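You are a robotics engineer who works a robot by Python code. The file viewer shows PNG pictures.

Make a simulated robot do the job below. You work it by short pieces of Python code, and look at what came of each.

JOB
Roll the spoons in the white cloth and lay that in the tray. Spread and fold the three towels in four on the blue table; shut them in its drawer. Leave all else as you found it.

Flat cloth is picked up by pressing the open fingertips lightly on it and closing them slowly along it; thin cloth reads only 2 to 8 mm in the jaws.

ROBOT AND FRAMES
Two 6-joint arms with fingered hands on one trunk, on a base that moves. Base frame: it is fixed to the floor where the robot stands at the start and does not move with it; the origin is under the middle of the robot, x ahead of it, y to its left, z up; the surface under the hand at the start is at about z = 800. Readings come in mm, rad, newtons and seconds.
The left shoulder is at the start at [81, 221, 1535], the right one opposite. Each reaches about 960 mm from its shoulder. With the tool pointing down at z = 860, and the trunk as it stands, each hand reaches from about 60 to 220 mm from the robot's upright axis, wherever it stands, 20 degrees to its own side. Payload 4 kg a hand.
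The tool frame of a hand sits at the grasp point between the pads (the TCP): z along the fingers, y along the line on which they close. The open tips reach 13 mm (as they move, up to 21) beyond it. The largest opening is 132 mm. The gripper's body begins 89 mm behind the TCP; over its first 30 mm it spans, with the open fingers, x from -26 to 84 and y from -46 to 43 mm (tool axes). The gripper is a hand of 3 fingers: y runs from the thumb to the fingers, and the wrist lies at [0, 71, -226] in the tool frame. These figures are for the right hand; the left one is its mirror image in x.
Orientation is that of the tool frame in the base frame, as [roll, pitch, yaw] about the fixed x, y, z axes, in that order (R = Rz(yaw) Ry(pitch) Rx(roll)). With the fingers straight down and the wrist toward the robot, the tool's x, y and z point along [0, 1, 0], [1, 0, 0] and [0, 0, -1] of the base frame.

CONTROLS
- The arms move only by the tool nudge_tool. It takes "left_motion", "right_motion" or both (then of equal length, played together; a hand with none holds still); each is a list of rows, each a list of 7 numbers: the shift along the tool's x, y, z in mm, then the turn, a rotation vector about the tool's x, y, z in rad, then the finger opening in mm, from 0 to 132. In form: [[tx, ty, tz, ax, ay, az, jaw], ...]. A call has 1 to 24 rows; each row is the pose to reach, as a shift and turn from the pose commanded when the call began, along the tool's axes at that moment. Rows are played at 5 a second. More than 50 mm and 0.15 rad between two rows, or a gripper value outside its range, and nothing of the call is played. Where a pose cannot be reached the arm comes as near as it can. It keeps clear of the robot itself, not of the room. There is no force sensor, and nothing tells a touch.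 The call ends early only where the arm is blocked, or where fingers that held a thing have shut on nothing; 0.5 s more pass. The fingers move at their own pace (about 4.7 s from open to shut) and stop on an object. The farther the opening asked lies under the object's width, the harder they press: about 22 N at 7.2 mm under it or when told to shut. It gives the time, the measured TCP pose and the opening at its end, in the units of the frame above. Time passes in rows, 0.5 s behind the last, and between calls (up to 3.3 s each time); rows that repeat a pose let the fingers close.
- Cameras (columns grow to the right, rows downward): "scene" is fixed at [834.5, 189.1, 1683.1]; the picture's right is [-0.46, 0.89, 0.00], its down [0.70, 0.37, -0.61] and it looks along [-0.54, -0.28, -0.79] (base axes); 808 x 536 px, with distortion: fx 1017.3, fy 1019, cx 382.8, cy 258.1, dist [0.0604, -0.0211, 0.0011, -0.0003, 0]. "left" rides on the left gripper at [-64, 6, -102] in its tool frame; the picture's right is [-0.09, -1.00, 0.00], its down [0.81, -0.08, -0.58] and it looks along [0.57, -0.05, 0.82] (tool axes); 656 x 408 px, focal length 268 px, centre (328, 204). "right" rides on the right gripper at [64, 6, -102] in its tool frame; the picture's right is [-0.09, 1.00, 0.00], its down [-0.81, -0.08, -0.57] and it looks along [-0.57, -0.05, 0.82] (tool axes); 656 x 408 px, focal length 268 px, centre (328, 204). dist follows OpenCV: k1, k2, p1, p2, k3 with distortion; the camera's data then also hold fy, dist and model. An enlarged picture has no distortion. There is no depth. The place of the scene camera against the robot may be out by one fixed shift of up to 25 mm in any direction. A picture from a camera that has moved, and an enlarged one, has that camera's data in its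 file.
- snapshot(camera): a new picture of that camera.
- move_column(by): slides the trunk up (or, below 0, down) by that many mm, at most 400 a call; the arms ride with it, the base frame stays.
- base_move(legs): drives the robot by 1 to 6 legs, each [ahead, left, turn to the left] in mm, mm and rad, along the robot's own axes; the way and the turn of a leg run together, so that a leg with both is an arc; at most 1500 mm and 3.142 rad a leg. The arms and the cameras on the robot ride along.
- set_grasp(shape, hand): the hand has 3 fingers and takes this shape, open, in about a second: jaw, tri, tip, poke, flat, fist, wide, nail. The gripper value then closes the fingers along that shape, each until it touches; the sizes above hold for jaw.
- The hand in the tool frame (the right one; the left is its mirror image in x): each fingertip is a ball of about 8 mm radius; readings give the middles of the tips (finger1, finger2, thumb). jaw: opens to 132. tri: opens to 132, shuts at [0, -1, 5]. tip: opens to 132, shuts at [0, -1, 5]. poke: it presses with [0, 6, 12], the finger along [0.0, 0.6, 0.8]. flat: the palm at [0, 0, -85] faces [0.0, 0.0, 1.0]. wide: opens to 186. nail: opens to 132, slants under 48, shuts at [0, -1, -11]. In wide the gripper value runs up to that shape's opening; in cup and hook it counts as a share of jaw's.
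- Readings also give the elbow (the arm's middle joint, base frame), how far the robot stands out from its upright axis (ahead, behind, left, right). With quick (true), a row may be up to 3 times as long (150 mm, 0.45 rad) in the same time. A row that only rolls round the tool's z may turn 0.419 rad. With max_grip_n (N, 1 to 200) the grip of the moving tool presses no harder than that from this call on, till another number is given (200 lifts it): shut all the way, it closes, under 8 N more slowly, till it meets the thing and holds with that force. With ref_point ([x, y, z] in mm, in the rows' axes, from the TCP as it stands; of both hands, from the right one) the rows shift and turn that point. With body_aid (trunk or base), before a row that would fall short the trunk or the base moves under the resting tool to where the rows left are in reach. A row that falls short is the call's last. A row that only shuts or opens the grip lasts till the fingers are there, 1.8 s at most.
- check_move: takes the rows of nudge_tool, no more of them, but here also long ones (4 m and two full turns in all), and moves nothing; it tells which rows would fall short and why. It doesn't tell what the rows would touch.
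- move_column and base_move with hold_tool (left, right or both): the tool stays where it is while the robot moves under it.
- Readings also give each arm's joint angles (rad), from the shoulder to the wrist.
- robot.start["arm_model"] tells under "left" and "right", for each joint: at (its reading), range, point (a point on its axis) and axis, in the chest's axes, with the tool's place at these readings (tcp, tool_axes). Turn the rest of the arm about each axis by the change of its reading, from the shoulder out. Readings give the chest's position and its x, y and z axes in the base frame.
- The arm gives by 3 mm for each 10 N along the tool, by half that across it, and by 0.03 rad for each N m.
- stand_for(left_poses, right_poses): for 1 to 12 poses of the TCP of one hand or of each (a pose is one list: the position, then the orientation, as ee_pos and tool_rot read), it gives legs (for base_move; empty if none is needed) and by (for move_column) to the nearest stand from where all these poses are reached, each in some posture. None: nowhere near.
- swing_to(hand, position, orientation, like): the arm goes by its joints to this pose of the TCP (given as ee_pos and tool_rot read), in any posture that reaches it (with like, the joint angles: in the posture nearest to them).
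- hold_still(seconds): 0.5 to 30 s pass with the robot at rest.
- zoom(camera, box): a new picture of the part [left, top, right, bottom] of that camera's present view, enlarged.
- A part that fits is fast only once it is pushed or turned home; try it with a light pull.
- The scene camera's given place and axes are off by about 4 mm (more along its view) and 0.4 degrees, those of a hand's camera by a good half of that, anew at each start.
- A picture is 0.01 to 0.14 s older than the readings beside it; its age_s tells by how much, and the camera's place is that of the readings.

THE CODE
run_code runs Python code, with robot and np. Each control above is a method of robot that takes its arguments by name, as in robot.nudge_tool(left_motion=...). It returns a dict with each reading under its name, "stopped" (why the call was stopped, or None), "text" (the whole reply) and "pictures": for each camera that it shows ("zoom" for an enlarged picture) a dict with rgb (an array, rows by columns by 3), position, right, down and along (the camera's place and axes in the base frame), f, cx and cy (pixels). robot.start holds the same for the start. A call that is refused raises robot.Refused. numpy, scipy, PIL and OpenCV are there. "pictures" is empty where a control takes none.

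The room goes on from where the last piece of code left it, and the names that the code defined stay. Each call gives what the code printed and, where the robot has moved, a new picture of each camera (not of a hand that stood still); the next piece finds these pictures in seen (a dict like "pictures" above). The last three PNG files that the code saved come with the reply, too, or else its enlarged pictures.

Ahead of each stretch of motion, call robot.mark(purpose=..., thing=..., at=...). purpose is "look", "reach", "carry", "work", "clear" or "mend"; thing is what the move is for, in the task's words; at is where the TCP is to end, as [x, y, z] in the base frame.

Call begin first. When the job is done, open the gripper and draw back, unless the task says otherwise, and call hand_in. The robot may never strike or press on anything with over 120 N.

Request:
begin()

```text
The code runs in /workdir/runs/start0.
t: 0.0
left_ee_pos: [457.5, 176.5, 829.1]
left_tool_rot: [-3.14, 0.0, 1.573]
left_opening: 131.9
left_shape: jaw
left_fingertips: [[-12.4, 73.6, 4.7], [12.7, 73.8, 5.2], [0.2, -74.8, 3.8]]
left_joint angles: [-0.099, 0.241, 0.0, 1.073, 0.07, -2.007, 0.108]
left_elbow: [206.0, 208.0, 1179.0]
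right_ee_pos: [438.2, -221.7, 816.1]
right_tool_rot: [3.14, 0.0, 1.571]
right_opening: 132.1
right_shape: jaw
right_fingertips: [[11.5, 74.2, 4.9], [-12.4, 74.8, 4.9], [0.2, -75.2, 4.2]]
right_joint angles: [0.002, 0.185, 0.0, 1.11, -0.002, -1.988, -0.003]
right_elbow: [187.0, -221.0, 1173.0]
trunk travel left (down, up): [-787.0, 53.0]
robot x, y, heading: [-1.4, 3.6, 0.004]
stands out: [580.0, 290.0, 300.0, 290.0]
chest position: [4.7, -0.0, 1534.5]
chest axes: [[1.0, 0.0005, -0.0024], [-0.0005, 1.0, 0.0], [0.0024, 0.0, 1.0]]
at 0 s; pictures: scene, right, left
```

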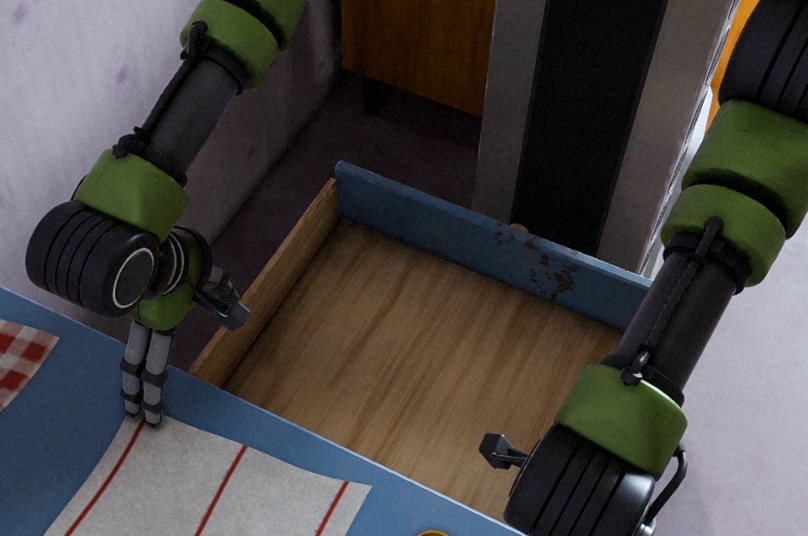

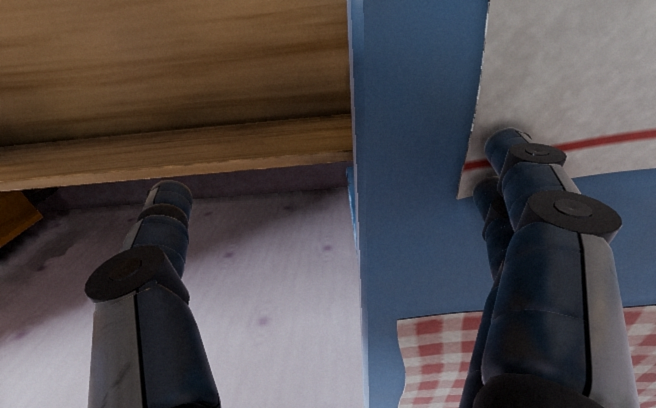

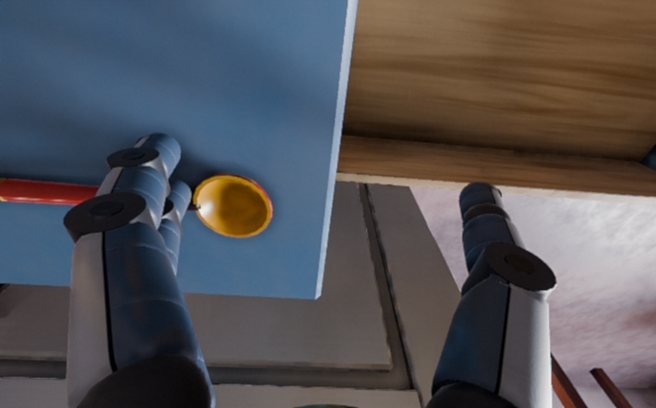

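```python
import pprint
s=robot.start
for k,v in s.items():
    if k=='pictures':
        for c,p in v.items():
            print(c,{a:(b if a!='rgb' else b.shape) for a,b in p.items()})
    else:
        print(k); pprint.pprint(v,width=200)
print([m for m in dir(robot) if not m.startswith('_')])
```

```text
stopped
None
text
('t: 0.0\n'
 'left_ee_pos: [457.5, 176.5, 829.1]\n'
 'left_tool_rot: [-3.14, 0.0, 1.573]\n'
 'left_opening: 131.9\n'
 'left_shape: jaw\n'
 'left_fingertips: [[-12.4, 73.6, 4.7], [12.7, 73.8, 5.2], [0.2, -74.8, 3.8]]\n'
 'left_joint angles: [-0.099, 0.241, 0.0, 1.073, 0.07, -2.007, 0.108]\n'
 'left_elbow: [206.0, 208.0, 1179.0]\n'
 'right_ee_pos: [438.2, -221.7, 816.1]\n'
 'right_tool_rot: [3.14, 0.0, 1.571]\n'
 'right_opening: 132.1\n'
 'right_shape: jaw\n'
 'right_fingertips: [[11.5, 74.2, 4.9], [-12.4, 74.8, 4.9], [0.2, -75.2, 4.2]]\n'
 'right_joint angles: [0.002, 0.185, 0.0, 1.11, -0.002, -1.988, -0.003]\n'
 'right_elbow: [187.0, -221.0, 1173.0]\n'
 'trunk travel left (down, up): [-787.0, 53.0]\n'
 'robot x, y, heading: [-1.4, 3.6, 0.004]\n'
 'stands out: [580.0, 290.0, 300.0, 290.0]\n'
 'chest position: [4.7, -0.0, 1534.5]\n'
 'chest axes: [[1.0, 0.0005, -0.0024], [-0.0005, 1.0, 0.0], [0.0024, 0.0, 1.0]]')
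t
0.0
left_ee_pos
[457.5, 176.5, 829.1]
left_tool_rot
[-3.14, 0.0, 1.573]
left_opening
131.9
left_shape
'jaw'
left_fingertips
[[-12.4, 73.6, 4.7], [12.7, 73.8, 5.2], [0.2, -74.8, 3.8]]
left_joint angles
[-0.099, 0.241, 0.0, 1.073, 0.07, -2.007, 0.108]
left_elbow
[206.0, 208.0, 1179.0]
right_ee_pos
[438.2, -221.7, 816.1]
right_tool_rot
[3.14, 0.0, 1.571]
right_opening
132.1
right_shape
'jaw'
right_fingertips
[[11.5, 74.2, 4.9], [-12.4, 74.8, 4.9], [0.2, -75.2, 4.2]]
right_joint angles
[0.002, 0.185, 0.0, 1.11, -0.002, -1.988, -0.003]
right_elbow
[187.0, -221.0, 1173.0]
trunk travel left (down, up)
[-787.0, 53.0]
robot x, y, heading
[-1.4, 3.6, 0.004]
stands out
[580.0, 290.0, 300.0, 290.0]
chest position
[4.7, -0.0, 1534.5]
chest axes
[[1.0, 0.0005, -0.0024], [-0.0005, 1.0, 0.0], [0.0024, 0.0, 1.0]]
scene {'position': array([ 834.5,  189.1, 1683.1]), 'right': array([-0.4628,  0.8865,  0.    ]), 'down': array([ 0.7009,  0.3659, -0.6122]), 'along': array([-0.5427, -0.2833, -0.7907]), 'f': 1017.3, 'cx': 382.8, 'cy': 258.1, 'fy': 1019.0, 'dist': array([ 0.0604, -0.0211,  0.0011, -0.0003,  0.    ]), 'model': 'radial', 'age_s': 0.11, 'rgb': (536, 808, 3)}
right {'position': array([ 443.1, -158.7,  917.7]), 'right': array([ 0.9959, -0.09  ,  0.0019]), 'down': array([-0.0747, -0.8149,  0.5747]), 'along': array([-0.0502, -0.5725, -0.8184]), 'f': 268.1, 'cx': 328.0, 'cy': 204.0, 'age_s': 0.128, 'rgb': (408, 656, 3)}
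left {'position': array([464.1, 112.8, 931.4]), 'right': array([-0.9954, -0.0959,  0.0017]), 'down': array([-0.0774,  0.8138,  0.5759]), 'along': array([-0.0565,  0.5732, -0.8174]), 'f': 268.1, 'cx': 328.0, 'cy': 204.0, 'age_s': 0.108, 'rgb': (408, 656, 3)}
arm_model
{'left': {'at': [-0.10001, 0.24033, 0.0, 1.0739, 0.07069, -2.008, 0.10751],
          'axis': [[-0.0024, 0.0, 1.0], [-0.0998, -0.995, -0.0003], [0.0, 0.0, 0.0], [-0.0998, -0.995, -0.0003], [-0.9631, 0.0965, 0.2514], [-0.0819, -0.9943, 0.068], [0.6401, -0.0002, 0.7683]],
          'point': [[76.0, 220.8, 103.9], [76.2, 220.8, 0.3], [103.1, 218.1, -108.9], [202.6, 208.2, -354.5], [298.5, 198.6, -418.8], [522.5, 176.2, -477.2], [477.6, 176.2, -531.0]],
          'range': [[-1.8675, 1.8675], [-1.15192, 2.16421], [0.0, 0.0], [0.03491, 2.56563], [-2.86234, 2.86234], [-2.00713, 2.00713], [-3.00197, 3.00197]],
          'slides': [False, False, False, False, False, False, False],
          'tcp': [452.5, 176.3, -703.1],
          'tool_axes': [[-0.0006, 1.0, 0.0007], [1.0, 0.0006, 0.0035], [0.0035, 0.0007, -1.0]]},
 'right': {'at': [0.00262, 0.18466, 0.0, 1.11003, -0.00175, -1.98793, -0.00297],
           'axis': [[0.0024, 0.0, -1.0], [-0.0026, -1.0, 0.0], [0.0, 0.0, 0.0], [-0.0026, -1.0, 0.0], [0.9627, -0.0025, -0.2704], [-0.0021, -1.0, 0.0016], [-0.6374, 0.0001, -0.7706]],
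           'point': [[76.0, -220.9, 103.9], [76.2, -220.9, 0.3], [97.1, -220.9, -110.2], [183.2, -221.1, -361.1], [278.3, -221.4, -427.2], [502.2, -222.0, -490.1], [457.6, -222.0, -544.0]],
           'range': [[-1.8675, 1.8675], [-1.15192, 2.16421], [0.0, 0.0], [0.03491, 2.56563], [-2.86234, 2.86234], [-2.00713, 2.00713], [-3.00197, 3.00197]],
           'slides': [False, False, False, False, False, False, False],
           'tcp': [433.1, -221.9, -716.2],
           'tool_axes': [[-0.0002, 1.0, 0.0002], [1.0, 0.0002, 0.0071], [0.0071, 0.0002, -1.0]]}}
['Refused', 'start']
at 0 s; pictures: none, as the robot has not moved
```

```python
import numpy as np, cv2
from PIL import Image
from scipy.spatial.transform import Rotation as Rot
np.set_printoptions(precision=1,suppress=True,linewidth=200)
def ray(p,u,v):
    f=p['f']; fy=p.get('fy',f)
    if p.get('dist') is not None and np.any(p['dist']):
        K=np.array([[f,0,p['cx']],[0,fy,p['cy']],[0,0,1]])
        x,y=cv2.undistortPoints(np.array([[[u,v]]],float),K,np.array(p['dist'],float))[0,0]
    else:
        x=(u-p['cx'])/f; y=(v-p['cy'])/fy
    d=np.array(p['along'])+x*np.array(p['right'])+y*np.array(p['down'])
    return np.array(p['position'],float),d/np.linalg.norm(d)
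def bp(p,u,v,z=800):
    o,d=ray(p,u,v); return o+d*(z-o[2])/d[2]
def proj(p,P):
    q=np.array(P,float)-np.array(p['position'])
    X=np.array([q@p['right'],q@p['down'],q@p['along']])
    f=p['f']; fy=p.get('fy',f)
    if p.get('dist') is not None and np.any(p['dist']):
        K=np.array([[f,0,p['cx']],[0,fy,p['cy']],[0,0,1]])
        return cv2.projectPoints(X[None],np.zeros(3),np.zeros(3),K,np.array(p['dist'],float))[0].ravel()
    return np.array([p['cx']+f*X[0]/X[2],p['cy']+fy*X[1]/X[2]])
def tri(lst):
    A=np.zeros((3,3));b=np.zeros(3)
    for p,u,v in lst:
        o,d=ray(p,u,v);M=np.eye(3)-np.outer(d,d);A+=M;b+=M@o
    X=np.linalg.solve(A,b)
    return X,[np.linalg.norm(np.cross(X-ray(p,u,v)[0],ray(p,u,v)[1])) for p,u,v in lst]
P0=robot.start['pictures']
sc=P0['scene']
for n,(u,v) in dict(edge0=(0,288),edge1=(520,535),clothA=(127,414),clothB=(371,486),clothC=(45,534),chk=(59,337),chk2=(0,320),chk3=(0,410),spoon=(432,533),TL=(0,0),BL=(0,535),BR=(807,535),TR=(807,0)).items():
    print(n,bp(sc,u,v))
for n,(u,v) in dict(e0=(350,0),e1=(364,400),clothA=(458,198),chk=(398,319),c2=(490,0)).items(): print('R',n,bp(P0['right'],u,v))
for n,(u,v) in dict(e0=(350,0),corner=(316,298),side=(0,282),spoon=(232,205)).items(): print('L',n,bp(P0['left'],u,v))
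print(tri([(sc,127,414),(P0['right'],458,198)]),tri([(sc,59,337),(P0['right'],398,319)]))
Image.fromarray(sc['rgb']).resize((1616,1072),Image.LANCZOS).save('sc.png')
```

```text
edge0 [ 452.5 -470.1  800. ]
edge1 [450.7 128.5 800. ]
clothA [ 514.4 -259.9  800. ]
clothB [471.4 -12.8 800. ]
clothC [ 646.6 -251.7  800. ]
chk [ 473.4 -375.4  800. ]
chk2 [ 484.5 -442.7  800. ]
chk3 [ 567.  -371.9  800. ]
spoon [486.   57.4 800. ]
TL [  77.5 -787.9  800. ]
BL [ 665.4 -286.8  800. ]
BR [330.  355.1 800. ]
TR [-425.   175.7  800. ]
R e0 [ 451.4 -154.9  800. ]
R e1 [ 451.7 -507.8  800. ]
R clothA [ 504.7 -243.5  800. ]
R chk [ 479.7 -353.5  800. ]
R c2 [ 500.2 -159.3  800. ]
L e0 [455.8 107.2 800. ]
L corner [455.8 297.  800. ]
L side [693.6 299.7 800. ]
L spoon [512.4 211.1 800. ]
(array([ 511.9, -260. ,  786.9]), [np.float64(5.938977297013812), np.float64(5.938977297013883)]) (array([ 477.8, -372.7,  794.7]), [np.float64(7.2917214600882945), np.float64(7.291721460088396)])
at 0 s; pictures: sc.png
```

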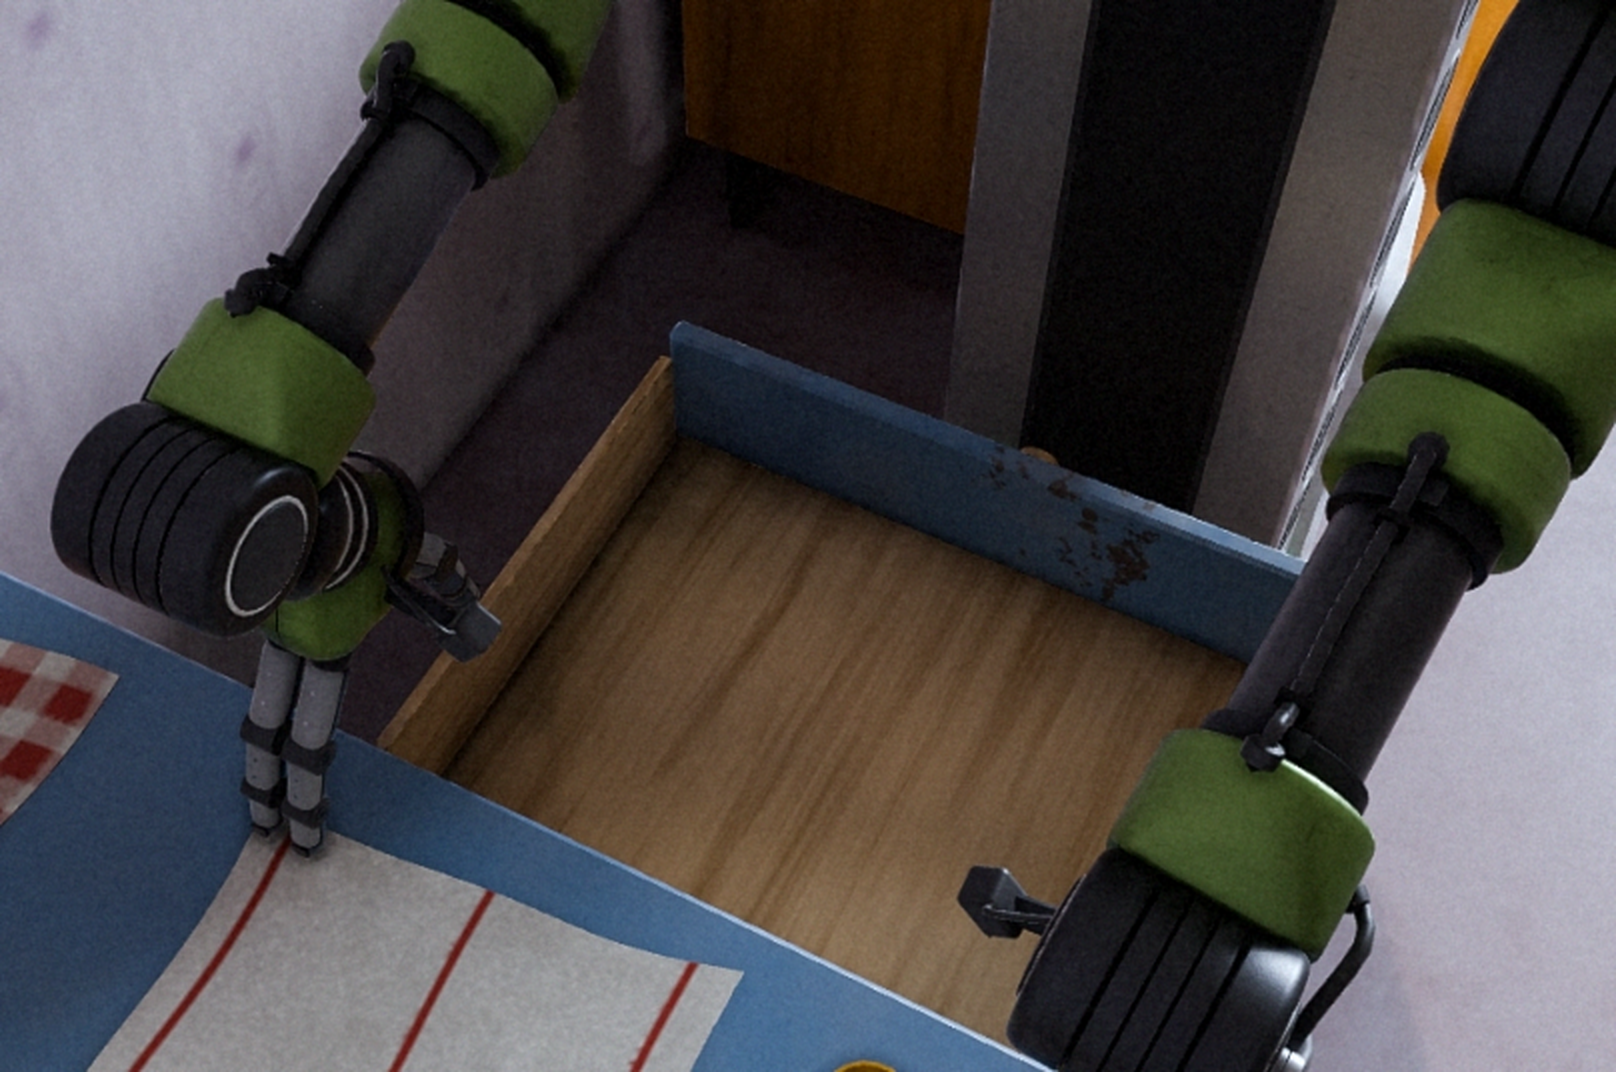

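```python
from scipy.optimize import least_squares
AM=robot.start['arm_model']
IDX=[0,1,3,4,5,6]
def rodr(a,t):
    a=np.array(a,float); a=a/np.linalg.norm(a)
    K=np.array([[0,-a[2],a[1]],[a[2],0,-a[0]],[-a[1],a[0],0]])
    return np.eye(3)+np.sin(t)*K+(1-np.cos(t))*K@K
def fk_chest(h,q,pts=False):
    m=AM[h]; R=np.eye(3); t=np.zeros(3); out=[];axs=[]
    for i in range(7):
        if i==2: continue
        a=np.array(m['axis'][i]); p=np.array(m['point'][i])
        out.append(R@p+t); axs.append(R@a/np.linalg.norm(a))
        Ri=rodr(a,q[i]-m['at'][i]); ti=p-Ri@p
        t=R@ti+t; R=R@Ri
    P=R@np.array(m['tcp'])+t; Rt=R@np.array(m['tool_axes']).T
    return (P,Rt,out,axs) if pts else (P,Rt)
ST=dict(robot.start)
def chest(st=None):
    st=st or ST
    return np.array(st['chest position'],float),np.array(st['chest axes'],float).T
def fk(h,q,ch=None):
    c,C=ch or chest(); P,R=fk_chest(h,q); return c+C@P,C@R
def rpy2R(r): return Rot.from_euler('xyz',r).as_matrix()
def R2rpy(R): return Rot.from_matrix(R).as_euler('xyz')
for h in('left','right'):
    P,R=fk(h,ST[h+'_joint angles']); print(P,ST[h+'_ee_pos'],np.round(R2rpy(R),3).tolist())
def ik(h,P,R,q0,ch=None,it=60):
    c,C=ch or chest(); Pc=C.T@(np.array(P,float)-c); Rc=C.T@R
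    rg=np.array(AM[h]['range']); q=np.array(q0,float)
    for k in range(it):
        p,r,pts,axs=fk_chest(h,q,True)
        e=np.r_[(Pc-p)/300,Rot.from_matrix(Rc@r.T).as_rotvec()]
        if np.linalg.norm(e)<1e-4: break
        J=np.array([np.r_[np.cross(a,p-o)/300,a] for o,a in zip(pts,axs)]).T
        dq=np.linalg.solve(J.T@J+(1e-4+0.01*min(1,np.linalg.norm(e)))*np.eye(6),J.T@e)
        dq*=min(1,0.4/np.abs(dq).max())
        q[IDX]+=dq; q=np.clip(q,rg[:,0],rg[:,1])
    p,r=fk_chest(h,q)
    return q,np.linalg.norm(Pc-p),np.linalg.norm(Rot.from_matrix(Rc@r.T).as_rotvec())
def margin(h,q):
    rg=np.array(AM[h]['range'])[IDX]; qq=np.array(q)[IDX]
    return np.minimum(qq-rg[:,0],rg[:,1]-qq).min()
R0=np.array([[0,1,0],[1,0,0],[0,0,-1.]]).T
def Rz(a): return rodr([0,0,1],a)
def Ry(a): return rodr([0,1,0],a)
def Rx(a): return rodr([1,0,0],a)
import time
t0=time.time()
c,C=chest()
for dz in (0,-100,-200,-300):
  print('trunk',dz)
  for yaw in (0,45,90,135,170,-45,-90,-135,-170):
    s=''
    for x in range(200,1001,50):
        best=False
        for q0 in ([0,0.2,0,1.1,0,-1.5,0],[0,0.2,0,1.1,1,-1.,-1.5],[0,0.2,0,1.1,-1,-1.,1.5],[0,0.2,0,1.1,0.3,-.6,-2.8],[0,0.2,0,1.1,-.3,-.6,2.8]):
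            q,ep,er=ik('right',[x,-220,815],Rz(np.radians(yaw))@R0,q0,(c+[0,0,dz],C),30)
            if ep<2 and er<0.01: best=True;break
        s+='#' if best else '.'
    print(yaw,'\t',s)
print(time.time()-t0)
```

```text
[455.9 177.1 830.3] [457.5, 176.5, 829.1] [3.14, -0.002, 1.573]
[ 436.4 -221.5  817.4] [438.2, -221.7, 816.1] [3.137, 0.0, 1.572]
trunk 0
0 	 ##..###..........
45 	 ########.........
90 	 #########........
135 	 ##########.......
170 	 ##########.......
-45 	 ########.........
-90 	 #########........
-135 	 ##########.......
-170 	 ##########.......
trunk -100
0 	 ........#........
45 	 ........#........
90 	 ##########.......
135 	 ###########......
170 	 ############.....
-45 	 ........#........
-90 	 ##########.......
-135 	 ###########......
-170 	 ############.....
trunk -200
0 	 .................
45 	 .................
90 	 ..#########......
135 	 ############.....
170 	 #############....
-45 	 .................
-90 	 .##########......
-135 	 ############.....
-170 	 #############....
trunk -300
0 	 .................
45 	 .................
90 	 ........####.....
135 	 ...##########....
170 	 ...##########....
-45 	 .................
-90 	 ........####.....
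-135 	 ...##########....
-170 	 ...##########....
17.264883279800415
at 0 s; pictures: none, as the robot has not moved
```

```python
from scipy.spatial.transform import Slerp
H=('left','right')
CMD={h:[np.array(ST[h+'_ee_pos'],float),rpy2R(ST[h+'_tool_rot']),132.0] for h in H}
PICS=dict(P0); LOG=[]
def upd(r):
    for k,v in r.items():
        if k not in('pictures',): ST[k]=v
    for k,v in r.get('pictures',{}).items(): PICS[k]=v
def meas(h): return np.array(ST[h+'_ee_pos'],float),rpy2R(ST[h+'_tool_rot'])
def sync(h=None):
    for k in ([h] if h else H):
        CMD[k][0],CMD[k][1]=meas(k)
def ang(Ra,Rb): return np.linalg.norm(Rot.from_matrix(Ra.T@Rb).as_rotvec())
def lerp(a,b,s):
    return [a[0]+(b[0]-a[0])*s, a[1]@Rot.from_rotvec(Rot.from_matrix(a[1].T@b[1]).as_rotvec()*s).as_matrix(), a[2]+(b[2]-a[2])*s]
def W(P,R,j): return [np.array(P,float),np.array(R,float),float(j)]
def seg(a,b,n): return [lerp(a,b,(i+1)/n) for i in range(n)]
def nrows(a,b,v=40,w=0.13): return max(1,int(np.ceil(max(np.linalg.norm(a[0]-b[0])/v,ang(a[1],b[1])/w))))
def path(h,wps,v=40,w=0.13,start=None):
    a=start or CMD[h]; out=[]
    for b in wps:
        out+=seg(a,b,nrows(a,b,v,w)); a=b
    return out
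def torows(h,poses,base=None):
    P,R,_=base or CMD[h]
    return [[*map(float,R.T@(p-P)),*map(float,Rot.from_matrix(R.T@r).as_rotvec()),float(j)] for p,r,j in poses]
def simik(h,poses,q0=None,ch=None,verbose=True):
    q=np.array(q0 if q0 is not None else ST[h+'_joint angles'],float); worst=[0,0,9,0]; qs=[]
    for p,r,j in poses:
        q2,ep,er=ik(h,p,r,q,ch); 
        worst=[max(worst[0],ep),max(worst[1],er),min(worst[2],margin(h,q2)),max(worst[3],np.abs(q2-q).max())]; q=q2; qs.append(q)
    if verbose: print(h,'n',len(poses),'err %.1f %.3f margin %.2f maxstep %.2f'%tuple(worst),'q',np.round(q,2).tolist())
    return qs,worst
def status():
    for h in H:
        P,R=meas(h); print(h,P,'cmd',CMD[h][0],'dang %.3f'%ang(R,CMD[h][1]),'open',ST[h+'_opening'],'q',ST[h+'_joint angles'])
    print('t',ST['t'],'base',ST['robot x, y, heading'],'chest',ST['chest position'])
def play(left=None,right=None,**kw):
    tr={h:list(p) for h,p in(('left',left),('right',right)) if p}
    n=max(len(p) for p in tr.values())
    for h in tr: tr[h]+= [tr[h][-1]]*(n-len(tr[h]))
    nch=int(np.ceil(n/24)); sz=int(np.ceil(n/nch))
    for i in range(0,n,sz):
        args={h+'_motion':torows(h,tr[h][i:i+sz]) for h in tr}
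        r=robot.nudge_tool(**args,**kw); upd(r); LOG.append(r['text'])
        for h in tr: CMD[h]=[x.copy() if hasattr(x,'copy') else x for x in tr[h][min(i+sz,n)-1]]
        if r['stopped']:
            print('STOPPED',r['stopped']); print(r['text']); return r
    return r
def both(lw,rw,v=40,w=0.13):
    a,b=CMD['left'],CMD['right'];L=[];Rr=[]
    for l,r in zip(lw,rw):
        n=max(nrows(a,l,v,w),nrows(b,r,v,w)); L+=seg(a,l,n); Rr+=seg(b,r,n); a,b=l,r
    return L,Rr
D=np.radians
L,Rr=both([W([455,177,880],R0,132),W([450,200,1120],Ry(D(-10))@Rz(D(-90))@R0,132)],[W([440,-222,870],R0,132),W([450,-280,1120],Ry(D(-10))@Rz(D(65))@R0,132)])
simik('left',L);simik('right',Rr)
print(robot.check_move(left_motion=torows('left',L),right_motion=torows('right',Rr))['text'])
```

```text
left n 15 err 86.8 0.377 margin 0.00 maxstep 0.16 q [-0.27, 0.03, 0.0, 2.2, -0.86, -2.01, -1.74]
right n 15 err 84.3 0.370 margin 0.00 maxstep 0.13 q [-0.02, 0.09, 0.0, 2.17, -0.83, -2.01, -1.6]
left hand would fall short: row 1, 2, 3, 4, 5, 6, 7, 8, 9, 10, 11, 12, 13, 14, 15 (row 1: joint 5 at its end (1 is at the shoulder); short by 23.0 mm and 0.0 rad; the last pose is in reach with the trunk moved by 50.0 mm; with body_aid the robot looks for a place from which the rows are in reach)
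right hand would fall short: row 1, 2, 3, 4, 5, 6, 7, 8, 9, 10, 11, 12, 13, 14, 15 (row 1: joint 5 at its end (1 is at the shoulder); short by 19.0 mm and 0.0 rad; no clear posture reaches the last pose from here; it does with the base 141.0 mm ahead and 141.0 to the left; it does with the tool turned by [0.175, -0.489, 0.035] rad about the base axes; with body_aid the robot looks for a place from which the rows are in reach)
left fingertips at the last pose, as now bent (base frame): [[439.0, 126.0, 1113.0], [462.0, 126.0, 1118.0], [451.0, 275.0, 1117.0]]
right fingertips at the last pose, as now bent (base frame): [[471.0, -208.0, 1119.0], [492.0, -218.0, 1123.0], [419.0, -348.0, 1111.0]]
at 0 s; pictures: scene
```

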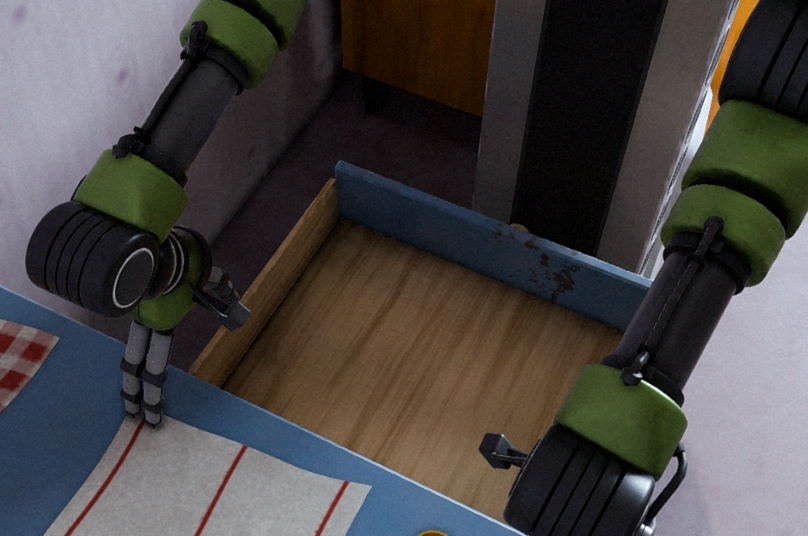

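```python
def Rt(yaw,tilt=0,roll=0): return Rx(D(roll))@Ry(D(-tilt))@Rz(D(yaw))@R0
for z in (1050,1100,1150):
  for x in (430,500,560):
    for yaw in (70,90,120):
        s=''
        for tilt in (0,10,20,30,40):
            q,ep,er=ik('right',[x,-280,z],Rt(yaw,tilt),[0,0.2,0,1.9,-0.8,-1.5,-1.7])
            s+=' %5.2f'%margin('right',q) if ep<1 else '   -- '
        print(z,x,yaw,s)
```

```text
1050 430 70    --    --   0.13  0.31  0.29
1050 430 90   0.07  0.21  0.34  0.30  0.30
1050 430 120   0.38  0.33  0.29  0.29  0.31
1050 500 70    --   0.00  0.13  0.30  0.44
1050 500 90   0.10  0.22  0.36  0.46  0.44
1050 500 120   0.39  0.51  0.45  0.43  0.44
1050 560 70    --   0.04  0.16  0.31  0.48
1050 560 90   0.14  0.25  0.38  0.54  0.58
1050 560 120   0.43  0.57  0.62  0.58  0.57
1100 430 70    --    --   0.01  0.18  0.17
1100 430 90    --   0.09  0.23  0.18  0.17
1100 430 120   0.25  0.23  0.17  0.16  0.18
1100 500 70    --    --   0.02  0.17  0.33
1100 500 90   0.00  0.11  0.25  0.35  0.32
1100 500 120   0.27  0.41  0.35  0.31  0.31
1100 560 70    --    --   0.05  0.19  0.36
1100 560 90   0.04  0.15  0.27  0.43  0.47
1100 560 120   0.31  0.45  0.51  0.46  0.45
1150 430 70    --    --    --   0.04  0.06
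1150 430 90    --    --   0.11  0.08  0.05
1150 430 120   0.11  0.14  0.07  0.04  0.05
1150 500 70    --    --    --   0.05  0.23
1150 500 90    --   0.00  0.13  0.26  0.21
1150 500 120   0.15  0.29  0.25  0.21  0.19
1150 560 70    --    --    --   0.08  0.24
1150 560 90    --   0.05  0.17  0.31  0.37
1150 560 120   0.20  0.33  0.43  0.37  0.34
at 0 s; pictures: none, as the robot has not moved
```

```python
L,Rr=both([W([460,177,875],Rt(-10,12),132),W([490,170,1100],Rt(-100,18),132)],[W([445,-225,865],Rt(10,12),132),W([490,-320,1100],Rt(80,22),132)])
simik('left',L);simik('right',Rr)
ck=robot.check_move(left_motion=torows('left',L),right_motion=torows('right',Rr))['text'];print(ck)
if 'fall short' not in ck:
    robot.mark(purpose='look',thing='spoons, white cloth, towels and tray on the blue table',at=[490,-320,1100])
    play(L,Rr); status()
```

```text
left n 16 err 28.2 0.123 margin 0.00 maxstep 0.13 q [-0.35, 0.01, 0.0, 2.13, -0.84, -1.86, -1.65]
right n 16 err 10.1 0.044 margin 0.00 maxstep 0.13 q [0.09, -0.02, 0.0, 2.17, -0.68, -1.78, -1.62]
left hand would fall short: row 2, 4, 5, 6, 7, 8, 9, 10, 11, 12, 13, 14, 15, 16 (row 2: joint 5 at its end (1 is at the shoulder); short by 18.0 mm and 0.087 rad; another posture of the arm reaches the last pose; with body_aid the robot looks for a place from which the rows are in reach)
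right hand would fall short: row 5, 6, 7, 8, 9 (row 5: joint 5 at its end (1 is at the shoulder); short by 18.0 mm and 0.087 rad; another posture of the arm reaches the last pose; with body_aid the robot looks for a place from which the rows are in reach)
left fingertips at the last pose, as now bent (base frame): [[468.0, 99.0, 1088.0], [490.0, 95.0, 1095.0], [504.0, 244.0, 1101.0]]
right fingertips at the last pose, as now bent (base frame): [[493.0, -245.0, 1096.0], [514.0, -249.0, 1105.0], [479.0, -394.0, 1092.0]]
at 0 s; pictures: scene
```

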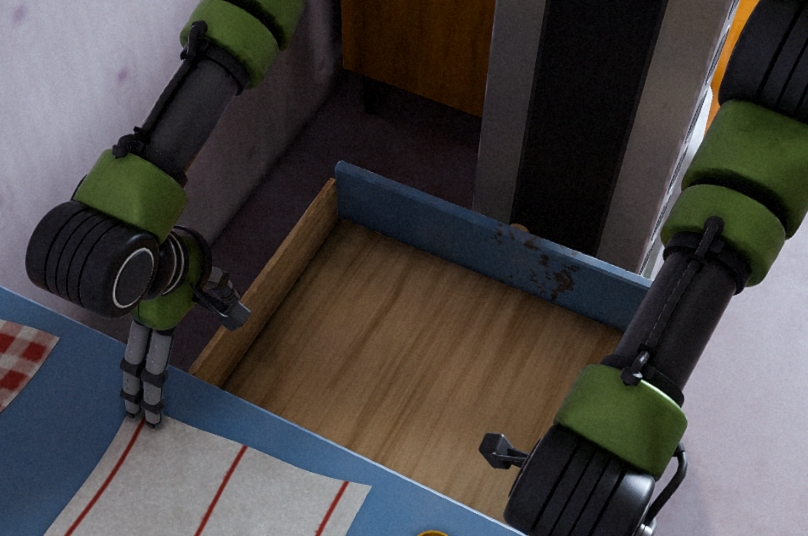

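```python
def tips(h,pose):
    P,R,j=pose; g=(j/2+8.5)
    return np.array([P+R@np.array(v) for v in([12,g,5],[-12,g,5],[0,-g,4])])
def jseg(h,a,b,n,qa,qb=None,ch=None):
    qa,_,_=ik(h,a[0],a[1],qa,ch)
    if qb is None:
        qb=qa
        for p in seg(a,b,12): qb,ep,er=ik(h,p[0],p[1],qb,ch)
    else: qb,ep,er=ik(h,b[0],b[1],qb,ch)
    assert ep<1.5 and er<0.01,(h,ep,er,qb)
    pa,ra=fk(h,qa,ch); out=[]
    for i in range(n):
        s=(i+1)/n; p,r=fk(h,qa+(qb-qa)*s,ch)
        out.append([p+(a[0]-pa)*(1-s),r,a[2]+(b[2]-a[2])*s])
    out[-1]=[b[0].copy(),b[1].copy(),b[2]]
    return out,qb
def steps(h,poses,start=None):
    a=start or CMD[h]; m=[0,0]
    for b in poses:
        m=[max(m[0],np.linalg.norm(a[0]-b[0])),max(m[1],ang(a[1],b[1]))];a=b
    return m
L,ql=jseg('left',CMD['left'],W([490,170,1100],Rt(-100,18),132),16,ST['left_joint angles'])
Rr,qr=jseg('right',CMD['right'],W([490,-320,1100],Rt(80,22),132),16,ST['right_joint angles'])
for h,T in(('left',L),('right',Rr)):
    print(steps(h,T)); print([ (p[0].round().tolist(),round(tips(h,p)[:,2].min())) for p in T[::2]])
ck=robot.check_move(left_motion=torows('left',L),right_motion=torows('right',Rr))['text'];print(ck)
if 'fall short' not in ck:
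    robot.mark(purpose='look',thing='spoons, white cloth, towels and tray on the blue table',at=[490,-320,1100])
    play(L,Rr); status()
```

```text
[np.float64(23.131877545913113), np.float64(0.13270068828357381)]
[([472.0, 172.0, 840.0], 831), ([496.0, 163.0, 866.0], 849), ([513.0, 155.0, 896.0], 873), ([522.0, 148.0, 929.0], 904), ([525.0, 145.0, 965.0], 941), ([521.0, 146.0, 1002.0], 982), ([513.0, 152.0, 1040.0], 1027), ([499.0, 163.0, 1080.0], 1072)]
[np.float64(24.631216516891303), np.float64(0.1089630481196045)]
[([455.0, -225.0, 828.0], 819), ([483.0, -231.0, 856.0], 838), ([504.0, -239.0, 888.0], 864), ([517.0, -249.0, 924.0], 896), ([523.0, -260.0, 961.0], 932), ([522.0, -275.0, 1000.0], 974), ([514.0, -291.0, 1040.0], 1019), ([500.0, -310.0, 1080.0], 1067)]
every row is in reach
left fingertips at the last pose, as now bent (base frame): [[468.0, 99.0, 1088.0], [490.0, 95.0, 1095.0], [504.0, 244.0, 1101.0]]
right fingertips at the last pose, as now bent (base frame): [[493.0, -245.0, 1096.0], [514.0, -249.0, 1105.0], [479.0, -394.0, 1092.0]]
left [ 489.5  169.3 1100.3] cmd [ 490.  170. 1100.] dang 0.004 open 131.9 q [-0.358, 0.002, 0.0, 2.136, -0.841, -1.864, -1.646]
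right [ 489.1 -319.6 1100.4] cmd [ 490. -320. 1100.] dang 0.002 open 132.1 q [0.087, -0.03, 0.0, 2.182, -0.681, -1.784, -1.621]
t 4.8 base [-1.4, 3.6, 0.004] chest [3.5, -0.5, 1534.7]
at 5 s; pictures: scene, right, left
```

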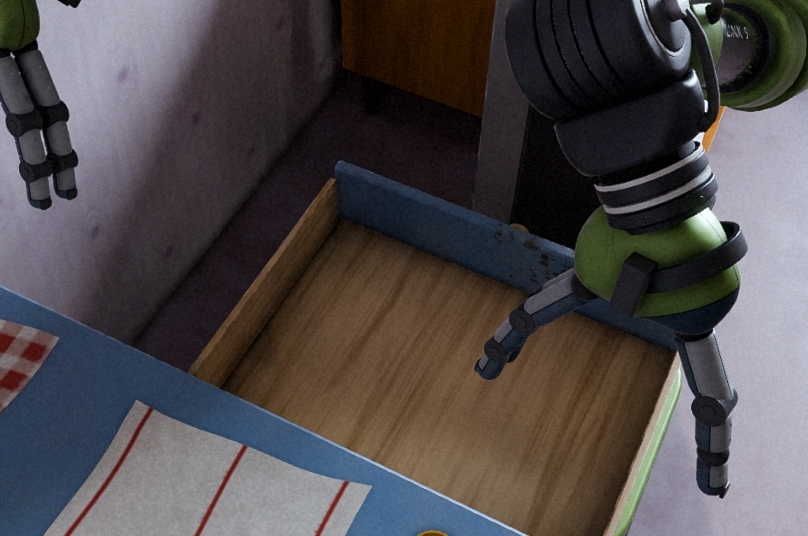

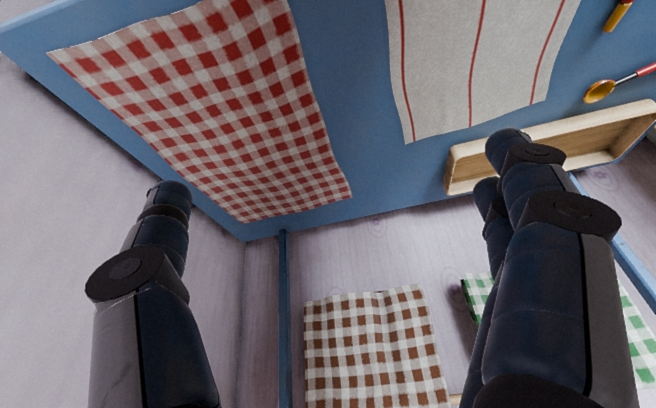

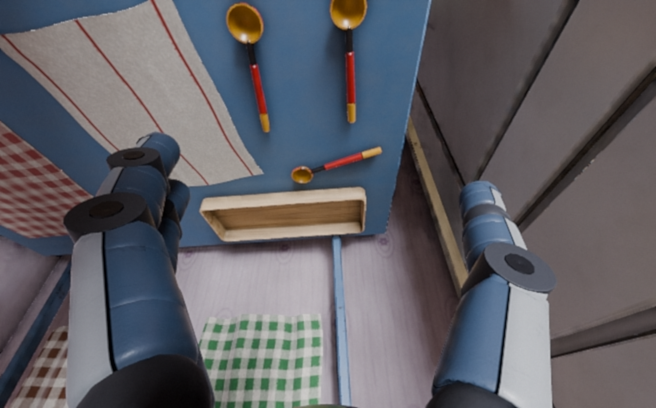

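```python
def big(cam,scale=2.5,box=None):
    pass
def save(img,name,s=1,rot=False):
    im=Image.fromarray(img)
    if s!=1: im=im.resize((int(im.width*s),int(im.height*s)),Image.LANCZOS)
    if rot: im=im.rotate(180)
    im.save(name)
def projN(p,Pn):
    q=Pn-np.array(p['position']); X=np.stack([q@np.array(p['right']),q@np.array(p['down']),q@np.array(p['along'])],-1)
    zz=np.where(X[...,2]>1,X[...,2],np.nan)
    x=X[...,0]/zz; y=X[...,1]/zz
    if p.get('dist') is not None and np.any(p['dist']):
        k1,k2,p1,p2,k3=p['dist']; r2=x*x+y*y; c=1+k1*r2+k2*r2**2+k3*r2**3
        c=np.where(r2>0.6,np.nan,c)
        x,y=x*c+2*p1*x*y+p2*(r2+2*x*x),y*c+p1*(r2+2*y*y)+2*p2*x*y
    return p['cx']+p['f']*x,p['cy']+p.get('fy',p['f'])*y
def ortho(p,xr=(400,1100),yr=(-800,350),z=800,s=1.2,grid=50,name=None):
    # picture up = +x, picture left = +y
    xs=np.arange(xr[1],xr[0],-1/s); ys=np.arange(yr[1],yr[0],-1/s)
    X,Y=np.meshgrid(xs,ys,indexing='ij'); u,v=projN(p,np.stack([X,Y,np.full_like(X,z)],-1))
    im=cv2.remap(p['rgb'],np.nan_to_num(u,nan=-9).astype('f4'),np.nan_to_num(v,nan=-9).astype('f4'),cv2.INTER_CUBIC)
    if grid:
        ov=im.copy()
        for x in range(int(np.ceil(xr[0]/grid))*grid,xr[1],grid):
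            r=int(round((xr[1]-x)*s)); cv2.line(ov,(0,r),(im.shape[1],r),(255,255,0),1)
        for y in range(int(np.ceil(yr[0]/grid))*grid,yr[1],grid):
            c=int(round((yr[1]-y)*s)); cv2.line(ov,(c,0),(c,im.shape[0]),(255,255,0),1)
        im=cv2.addWeighted(im,0.75,ov,0.25,0)
        for x in range(int(np.ceil(xr[0]/grid))*grid,xr[1],grid):
            cv2.putText(im,str(x),(2,int((xr[1]-x)*s)-2),0,0.4,(255,255,0),1)
        for y in range(int(np.ceil(yr[0]/grid))*grid,yr[1],grid):
            cv2.putText(im,str(y),(int((yr[1]-y)*s)+2,12),0,0.4,(255,255,0),1)
    if name: Image.fromarray(im).save(name)
    return im
P1=dict(PICS)
ortho(P1['left'],(400,1150),(-900,400),name='a.png'); ortho(P1['right'],(400,1150),(-900,400),name='b.png')
save(np.vstack([P1['left']['rgb'],P1['right']['rgb']]),'c.png',2)
```

```text
at 5 s; pictures: a.png, b.png, c.png
```

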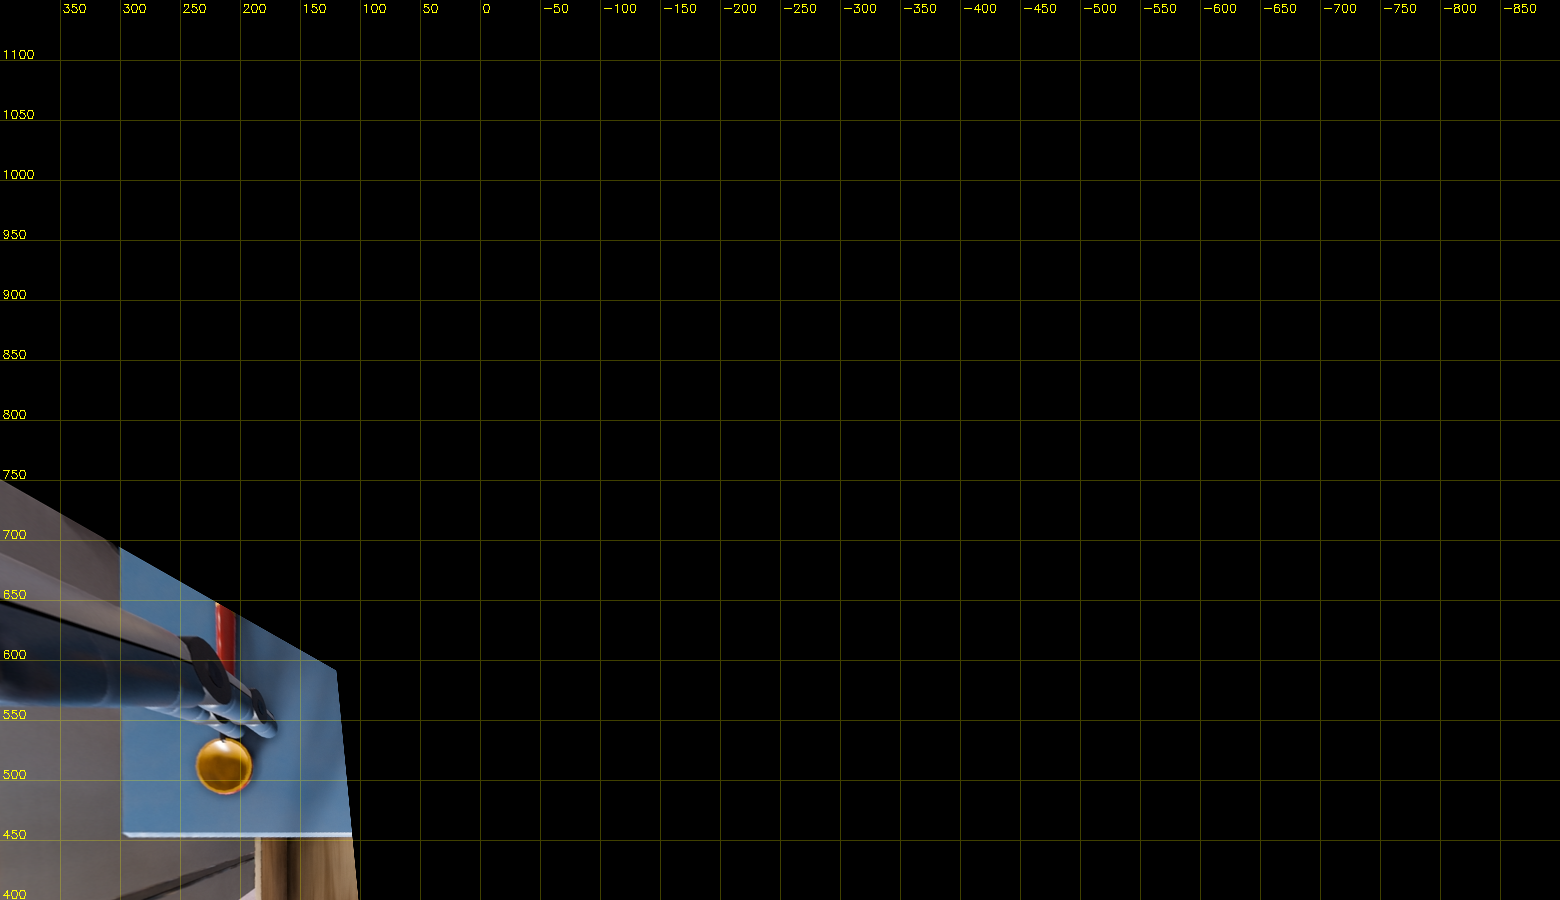

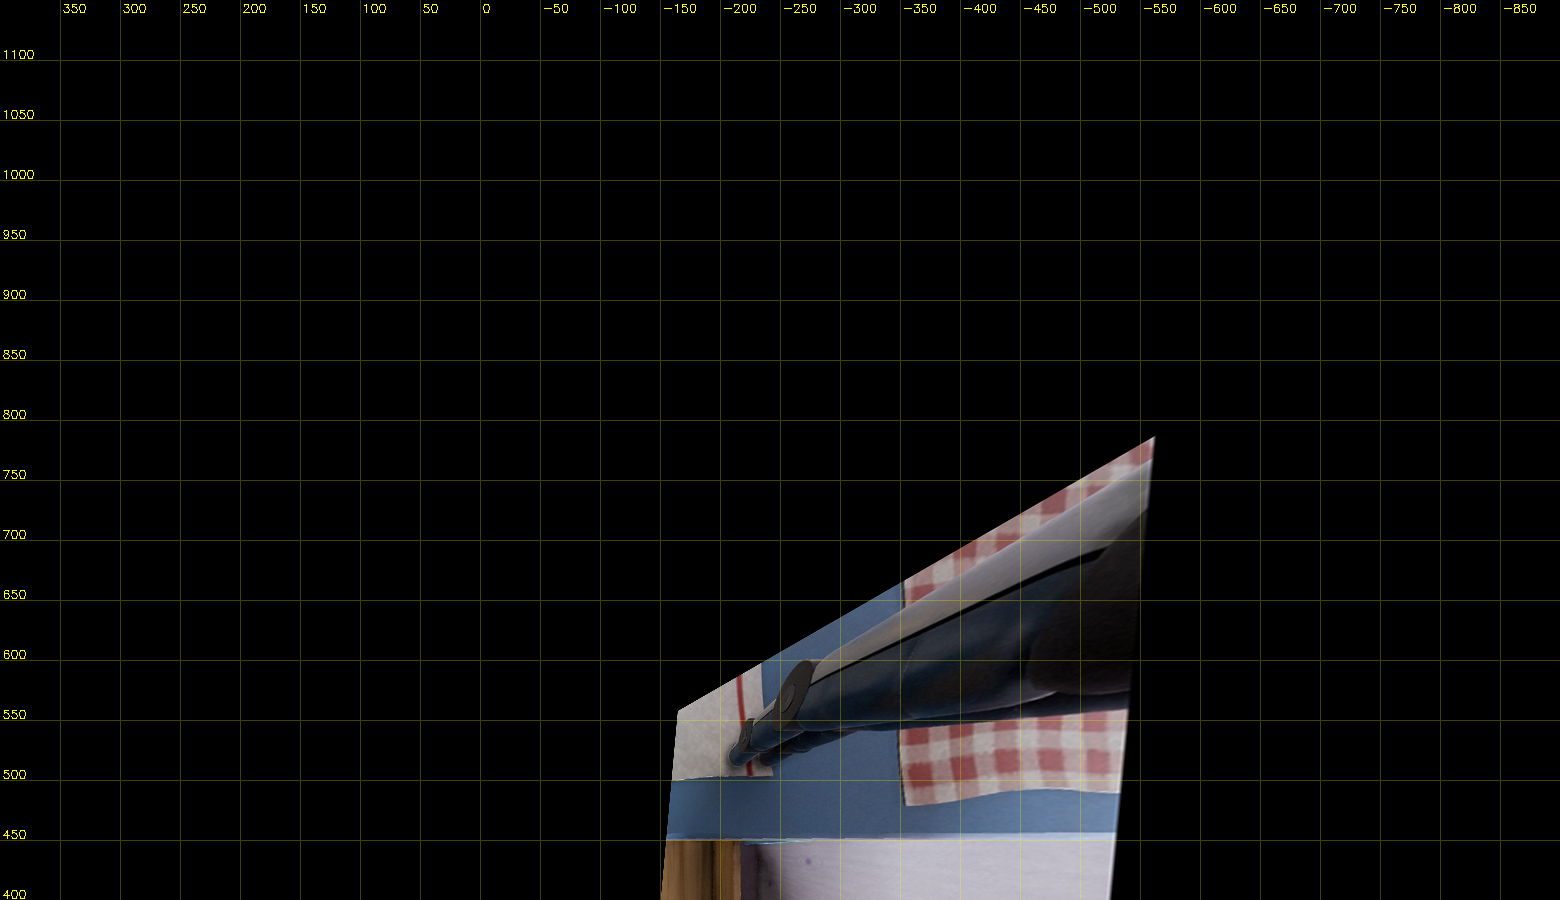

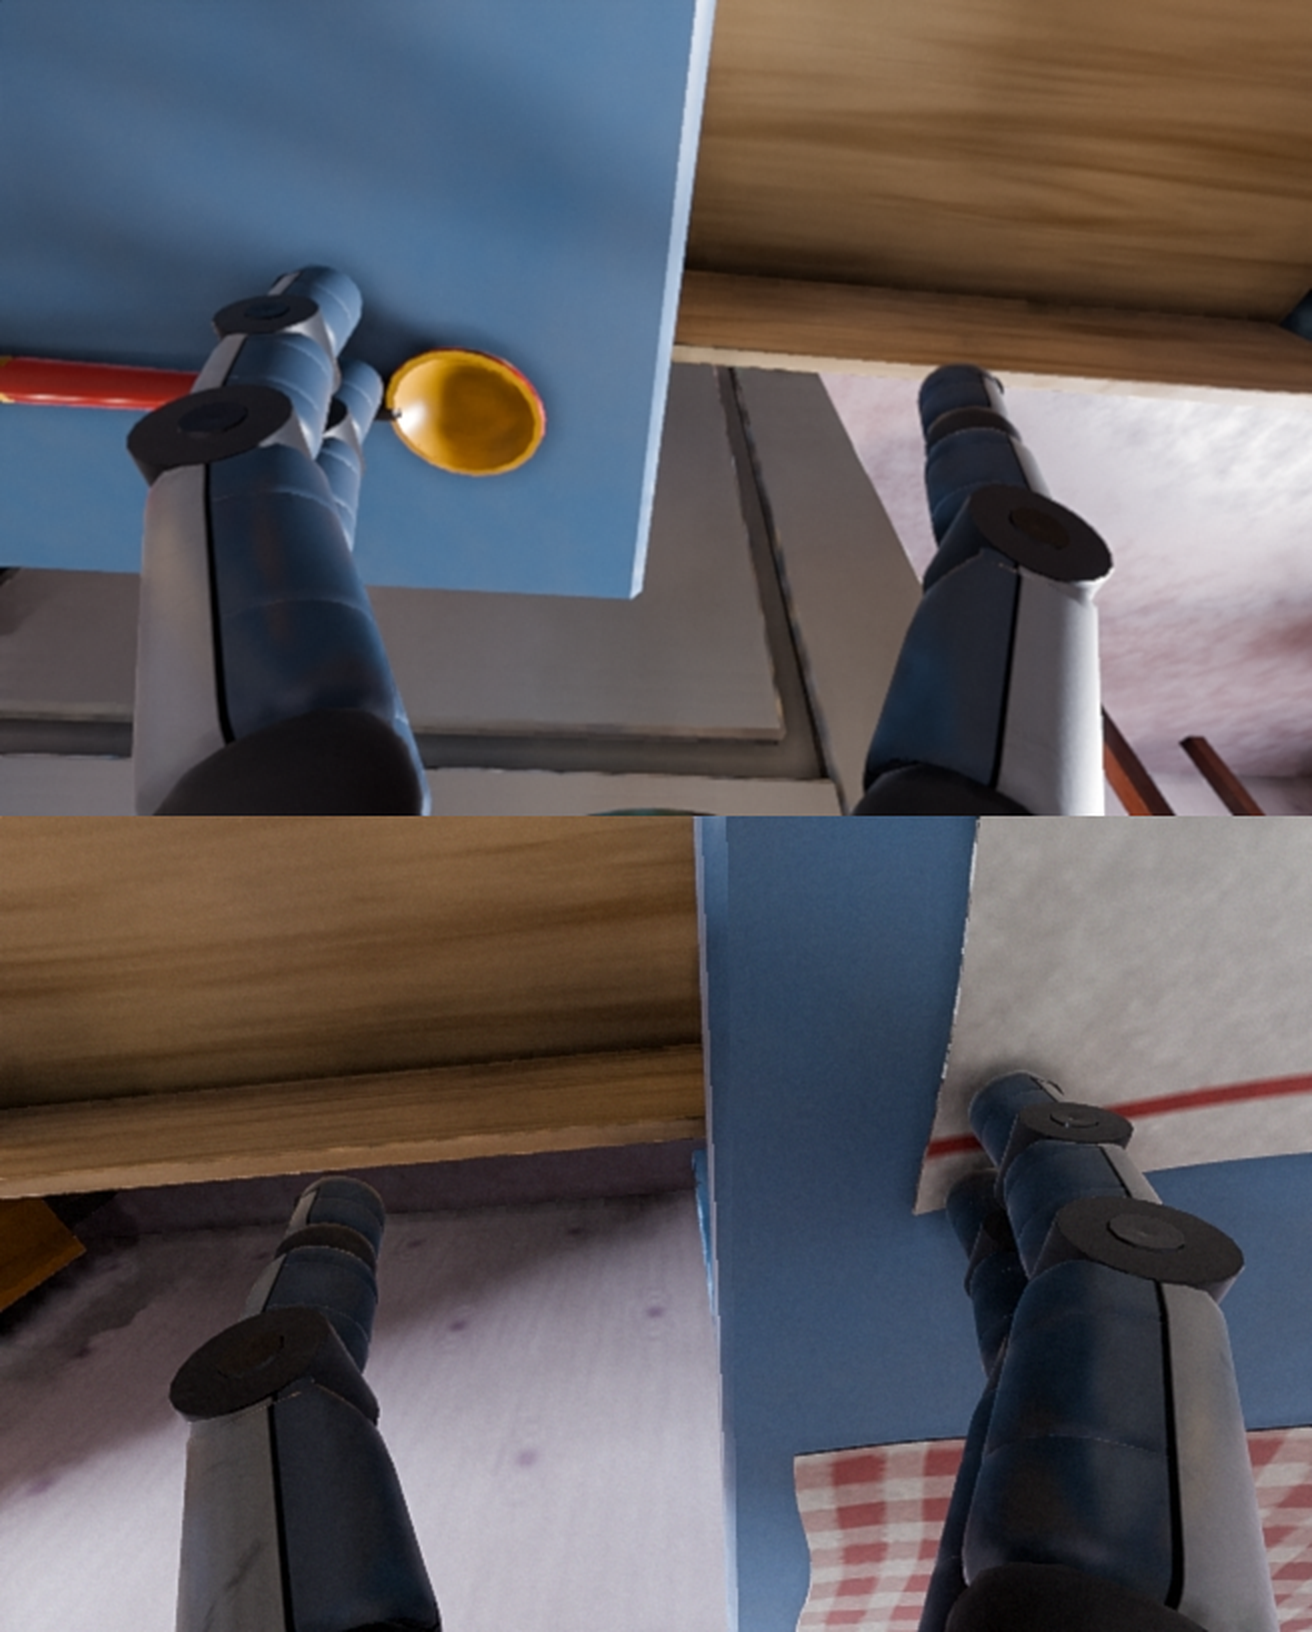

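```python
def snap(c):
    r=robot.snapshot(camera=c); p=r['pictures'][c]; PICS[c]=p; return p
def zoom(c,box):
    r=robot.zoom(camera=c,box=[int(b) for b in box]); return r['pictures']['zoom']
def hires(c,n=2):
    # stitch n x n enlarged pictures into one sharp picture
    p=snap(c); h,w=p['rgb'].shape[:2]; S=n
    out=np.zeros((h*S,w*S,3),np.uint8)
    q=dict(p); q['f']=p['f']*S; q['cx']=(p['cx']+0.5)*S-0.5; q['cy']=(p['cy']+.5)*S-.5; q.pop('dist',None); q.pop('fy',None)
    U,V=np.meshgrid(np.arange(w*S),np.arange(h*S))
    Pn=np.array(p['position'])+1000*(np.array(p['along'])+((U-q['cx'])/q['f'])[...,None]*np.array(p['right'])+((V-q['cy'])/q['f'])[...,None]*np.array(p['down']))
    for i in range(n):
        for j in range(n):
            z=zoom(c,[max(0,j*w/n-6),max(0,i*h/n-4),min(w,(j+1)*w/n+6),min(h,(i+1)*h/n+4)])
            sl=(slice(i*h,(i+1)*h),slice(j*w,(j+1)*w))
            u,v=projN(z,Pn[sl]); out[sl]=cv2.remap(z['rgb'],u.astype('f4'),v.astype('f4'),cv2.INTER_LINEAR,borderMode=cv2.BORDER_REPLICATE)
    q['rgb']=out; return q
P1={c:snap(c) for c in('left','right','scene')}
z=zoom('left',[0,0,328,204]); print({k:(v if k!='rgb' else v.shape) for k,v in z.items()}); print({k:(v if k!='rgb' else v.shape) for k,v in P1['left'].items()})
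P1h={c:hires(c,3) for c in H}
ortho(P1h['left'],(400,1150),(-900,400),name='a.png'); ortho(P1h['right'],(400,1150),(-900,400),name='b.png')
save(np.vstack([P1h['left']['rgb'][::-1,::-1],P1h['right']['rgb'][::-1,::-1]]),'c.png',0.75)
```

```text
{'position': array([ 398.2,  174.1, 1178.1]), 'right': array([0.1, 1. , 0. ]), 'down': array([ 0.6, -0.1,  0.8]), 'along': array([ 0.8, -0. , -0.6]), 'f': 536.2, 'cx': 656.0, 'cy': 408.0, 'age_s': 0.108, 'rgb': (408, 656, 3)}
{'position': array([ 398.2,  174.1, 1178.1]), 'right': array([0.1, 1. , 0. ]), 'down': array([ 0.6, -0.1,  0.8]), 'along': array([ 0.8, -0. , -0.6]), 'f': 268.1, 'cx': 328.0, 'cy': 204.0, 'age_s': 0.108, 'rgb': (408, 656, 3)}
at 5 s; pictures: a.png, b.png, c.png
```

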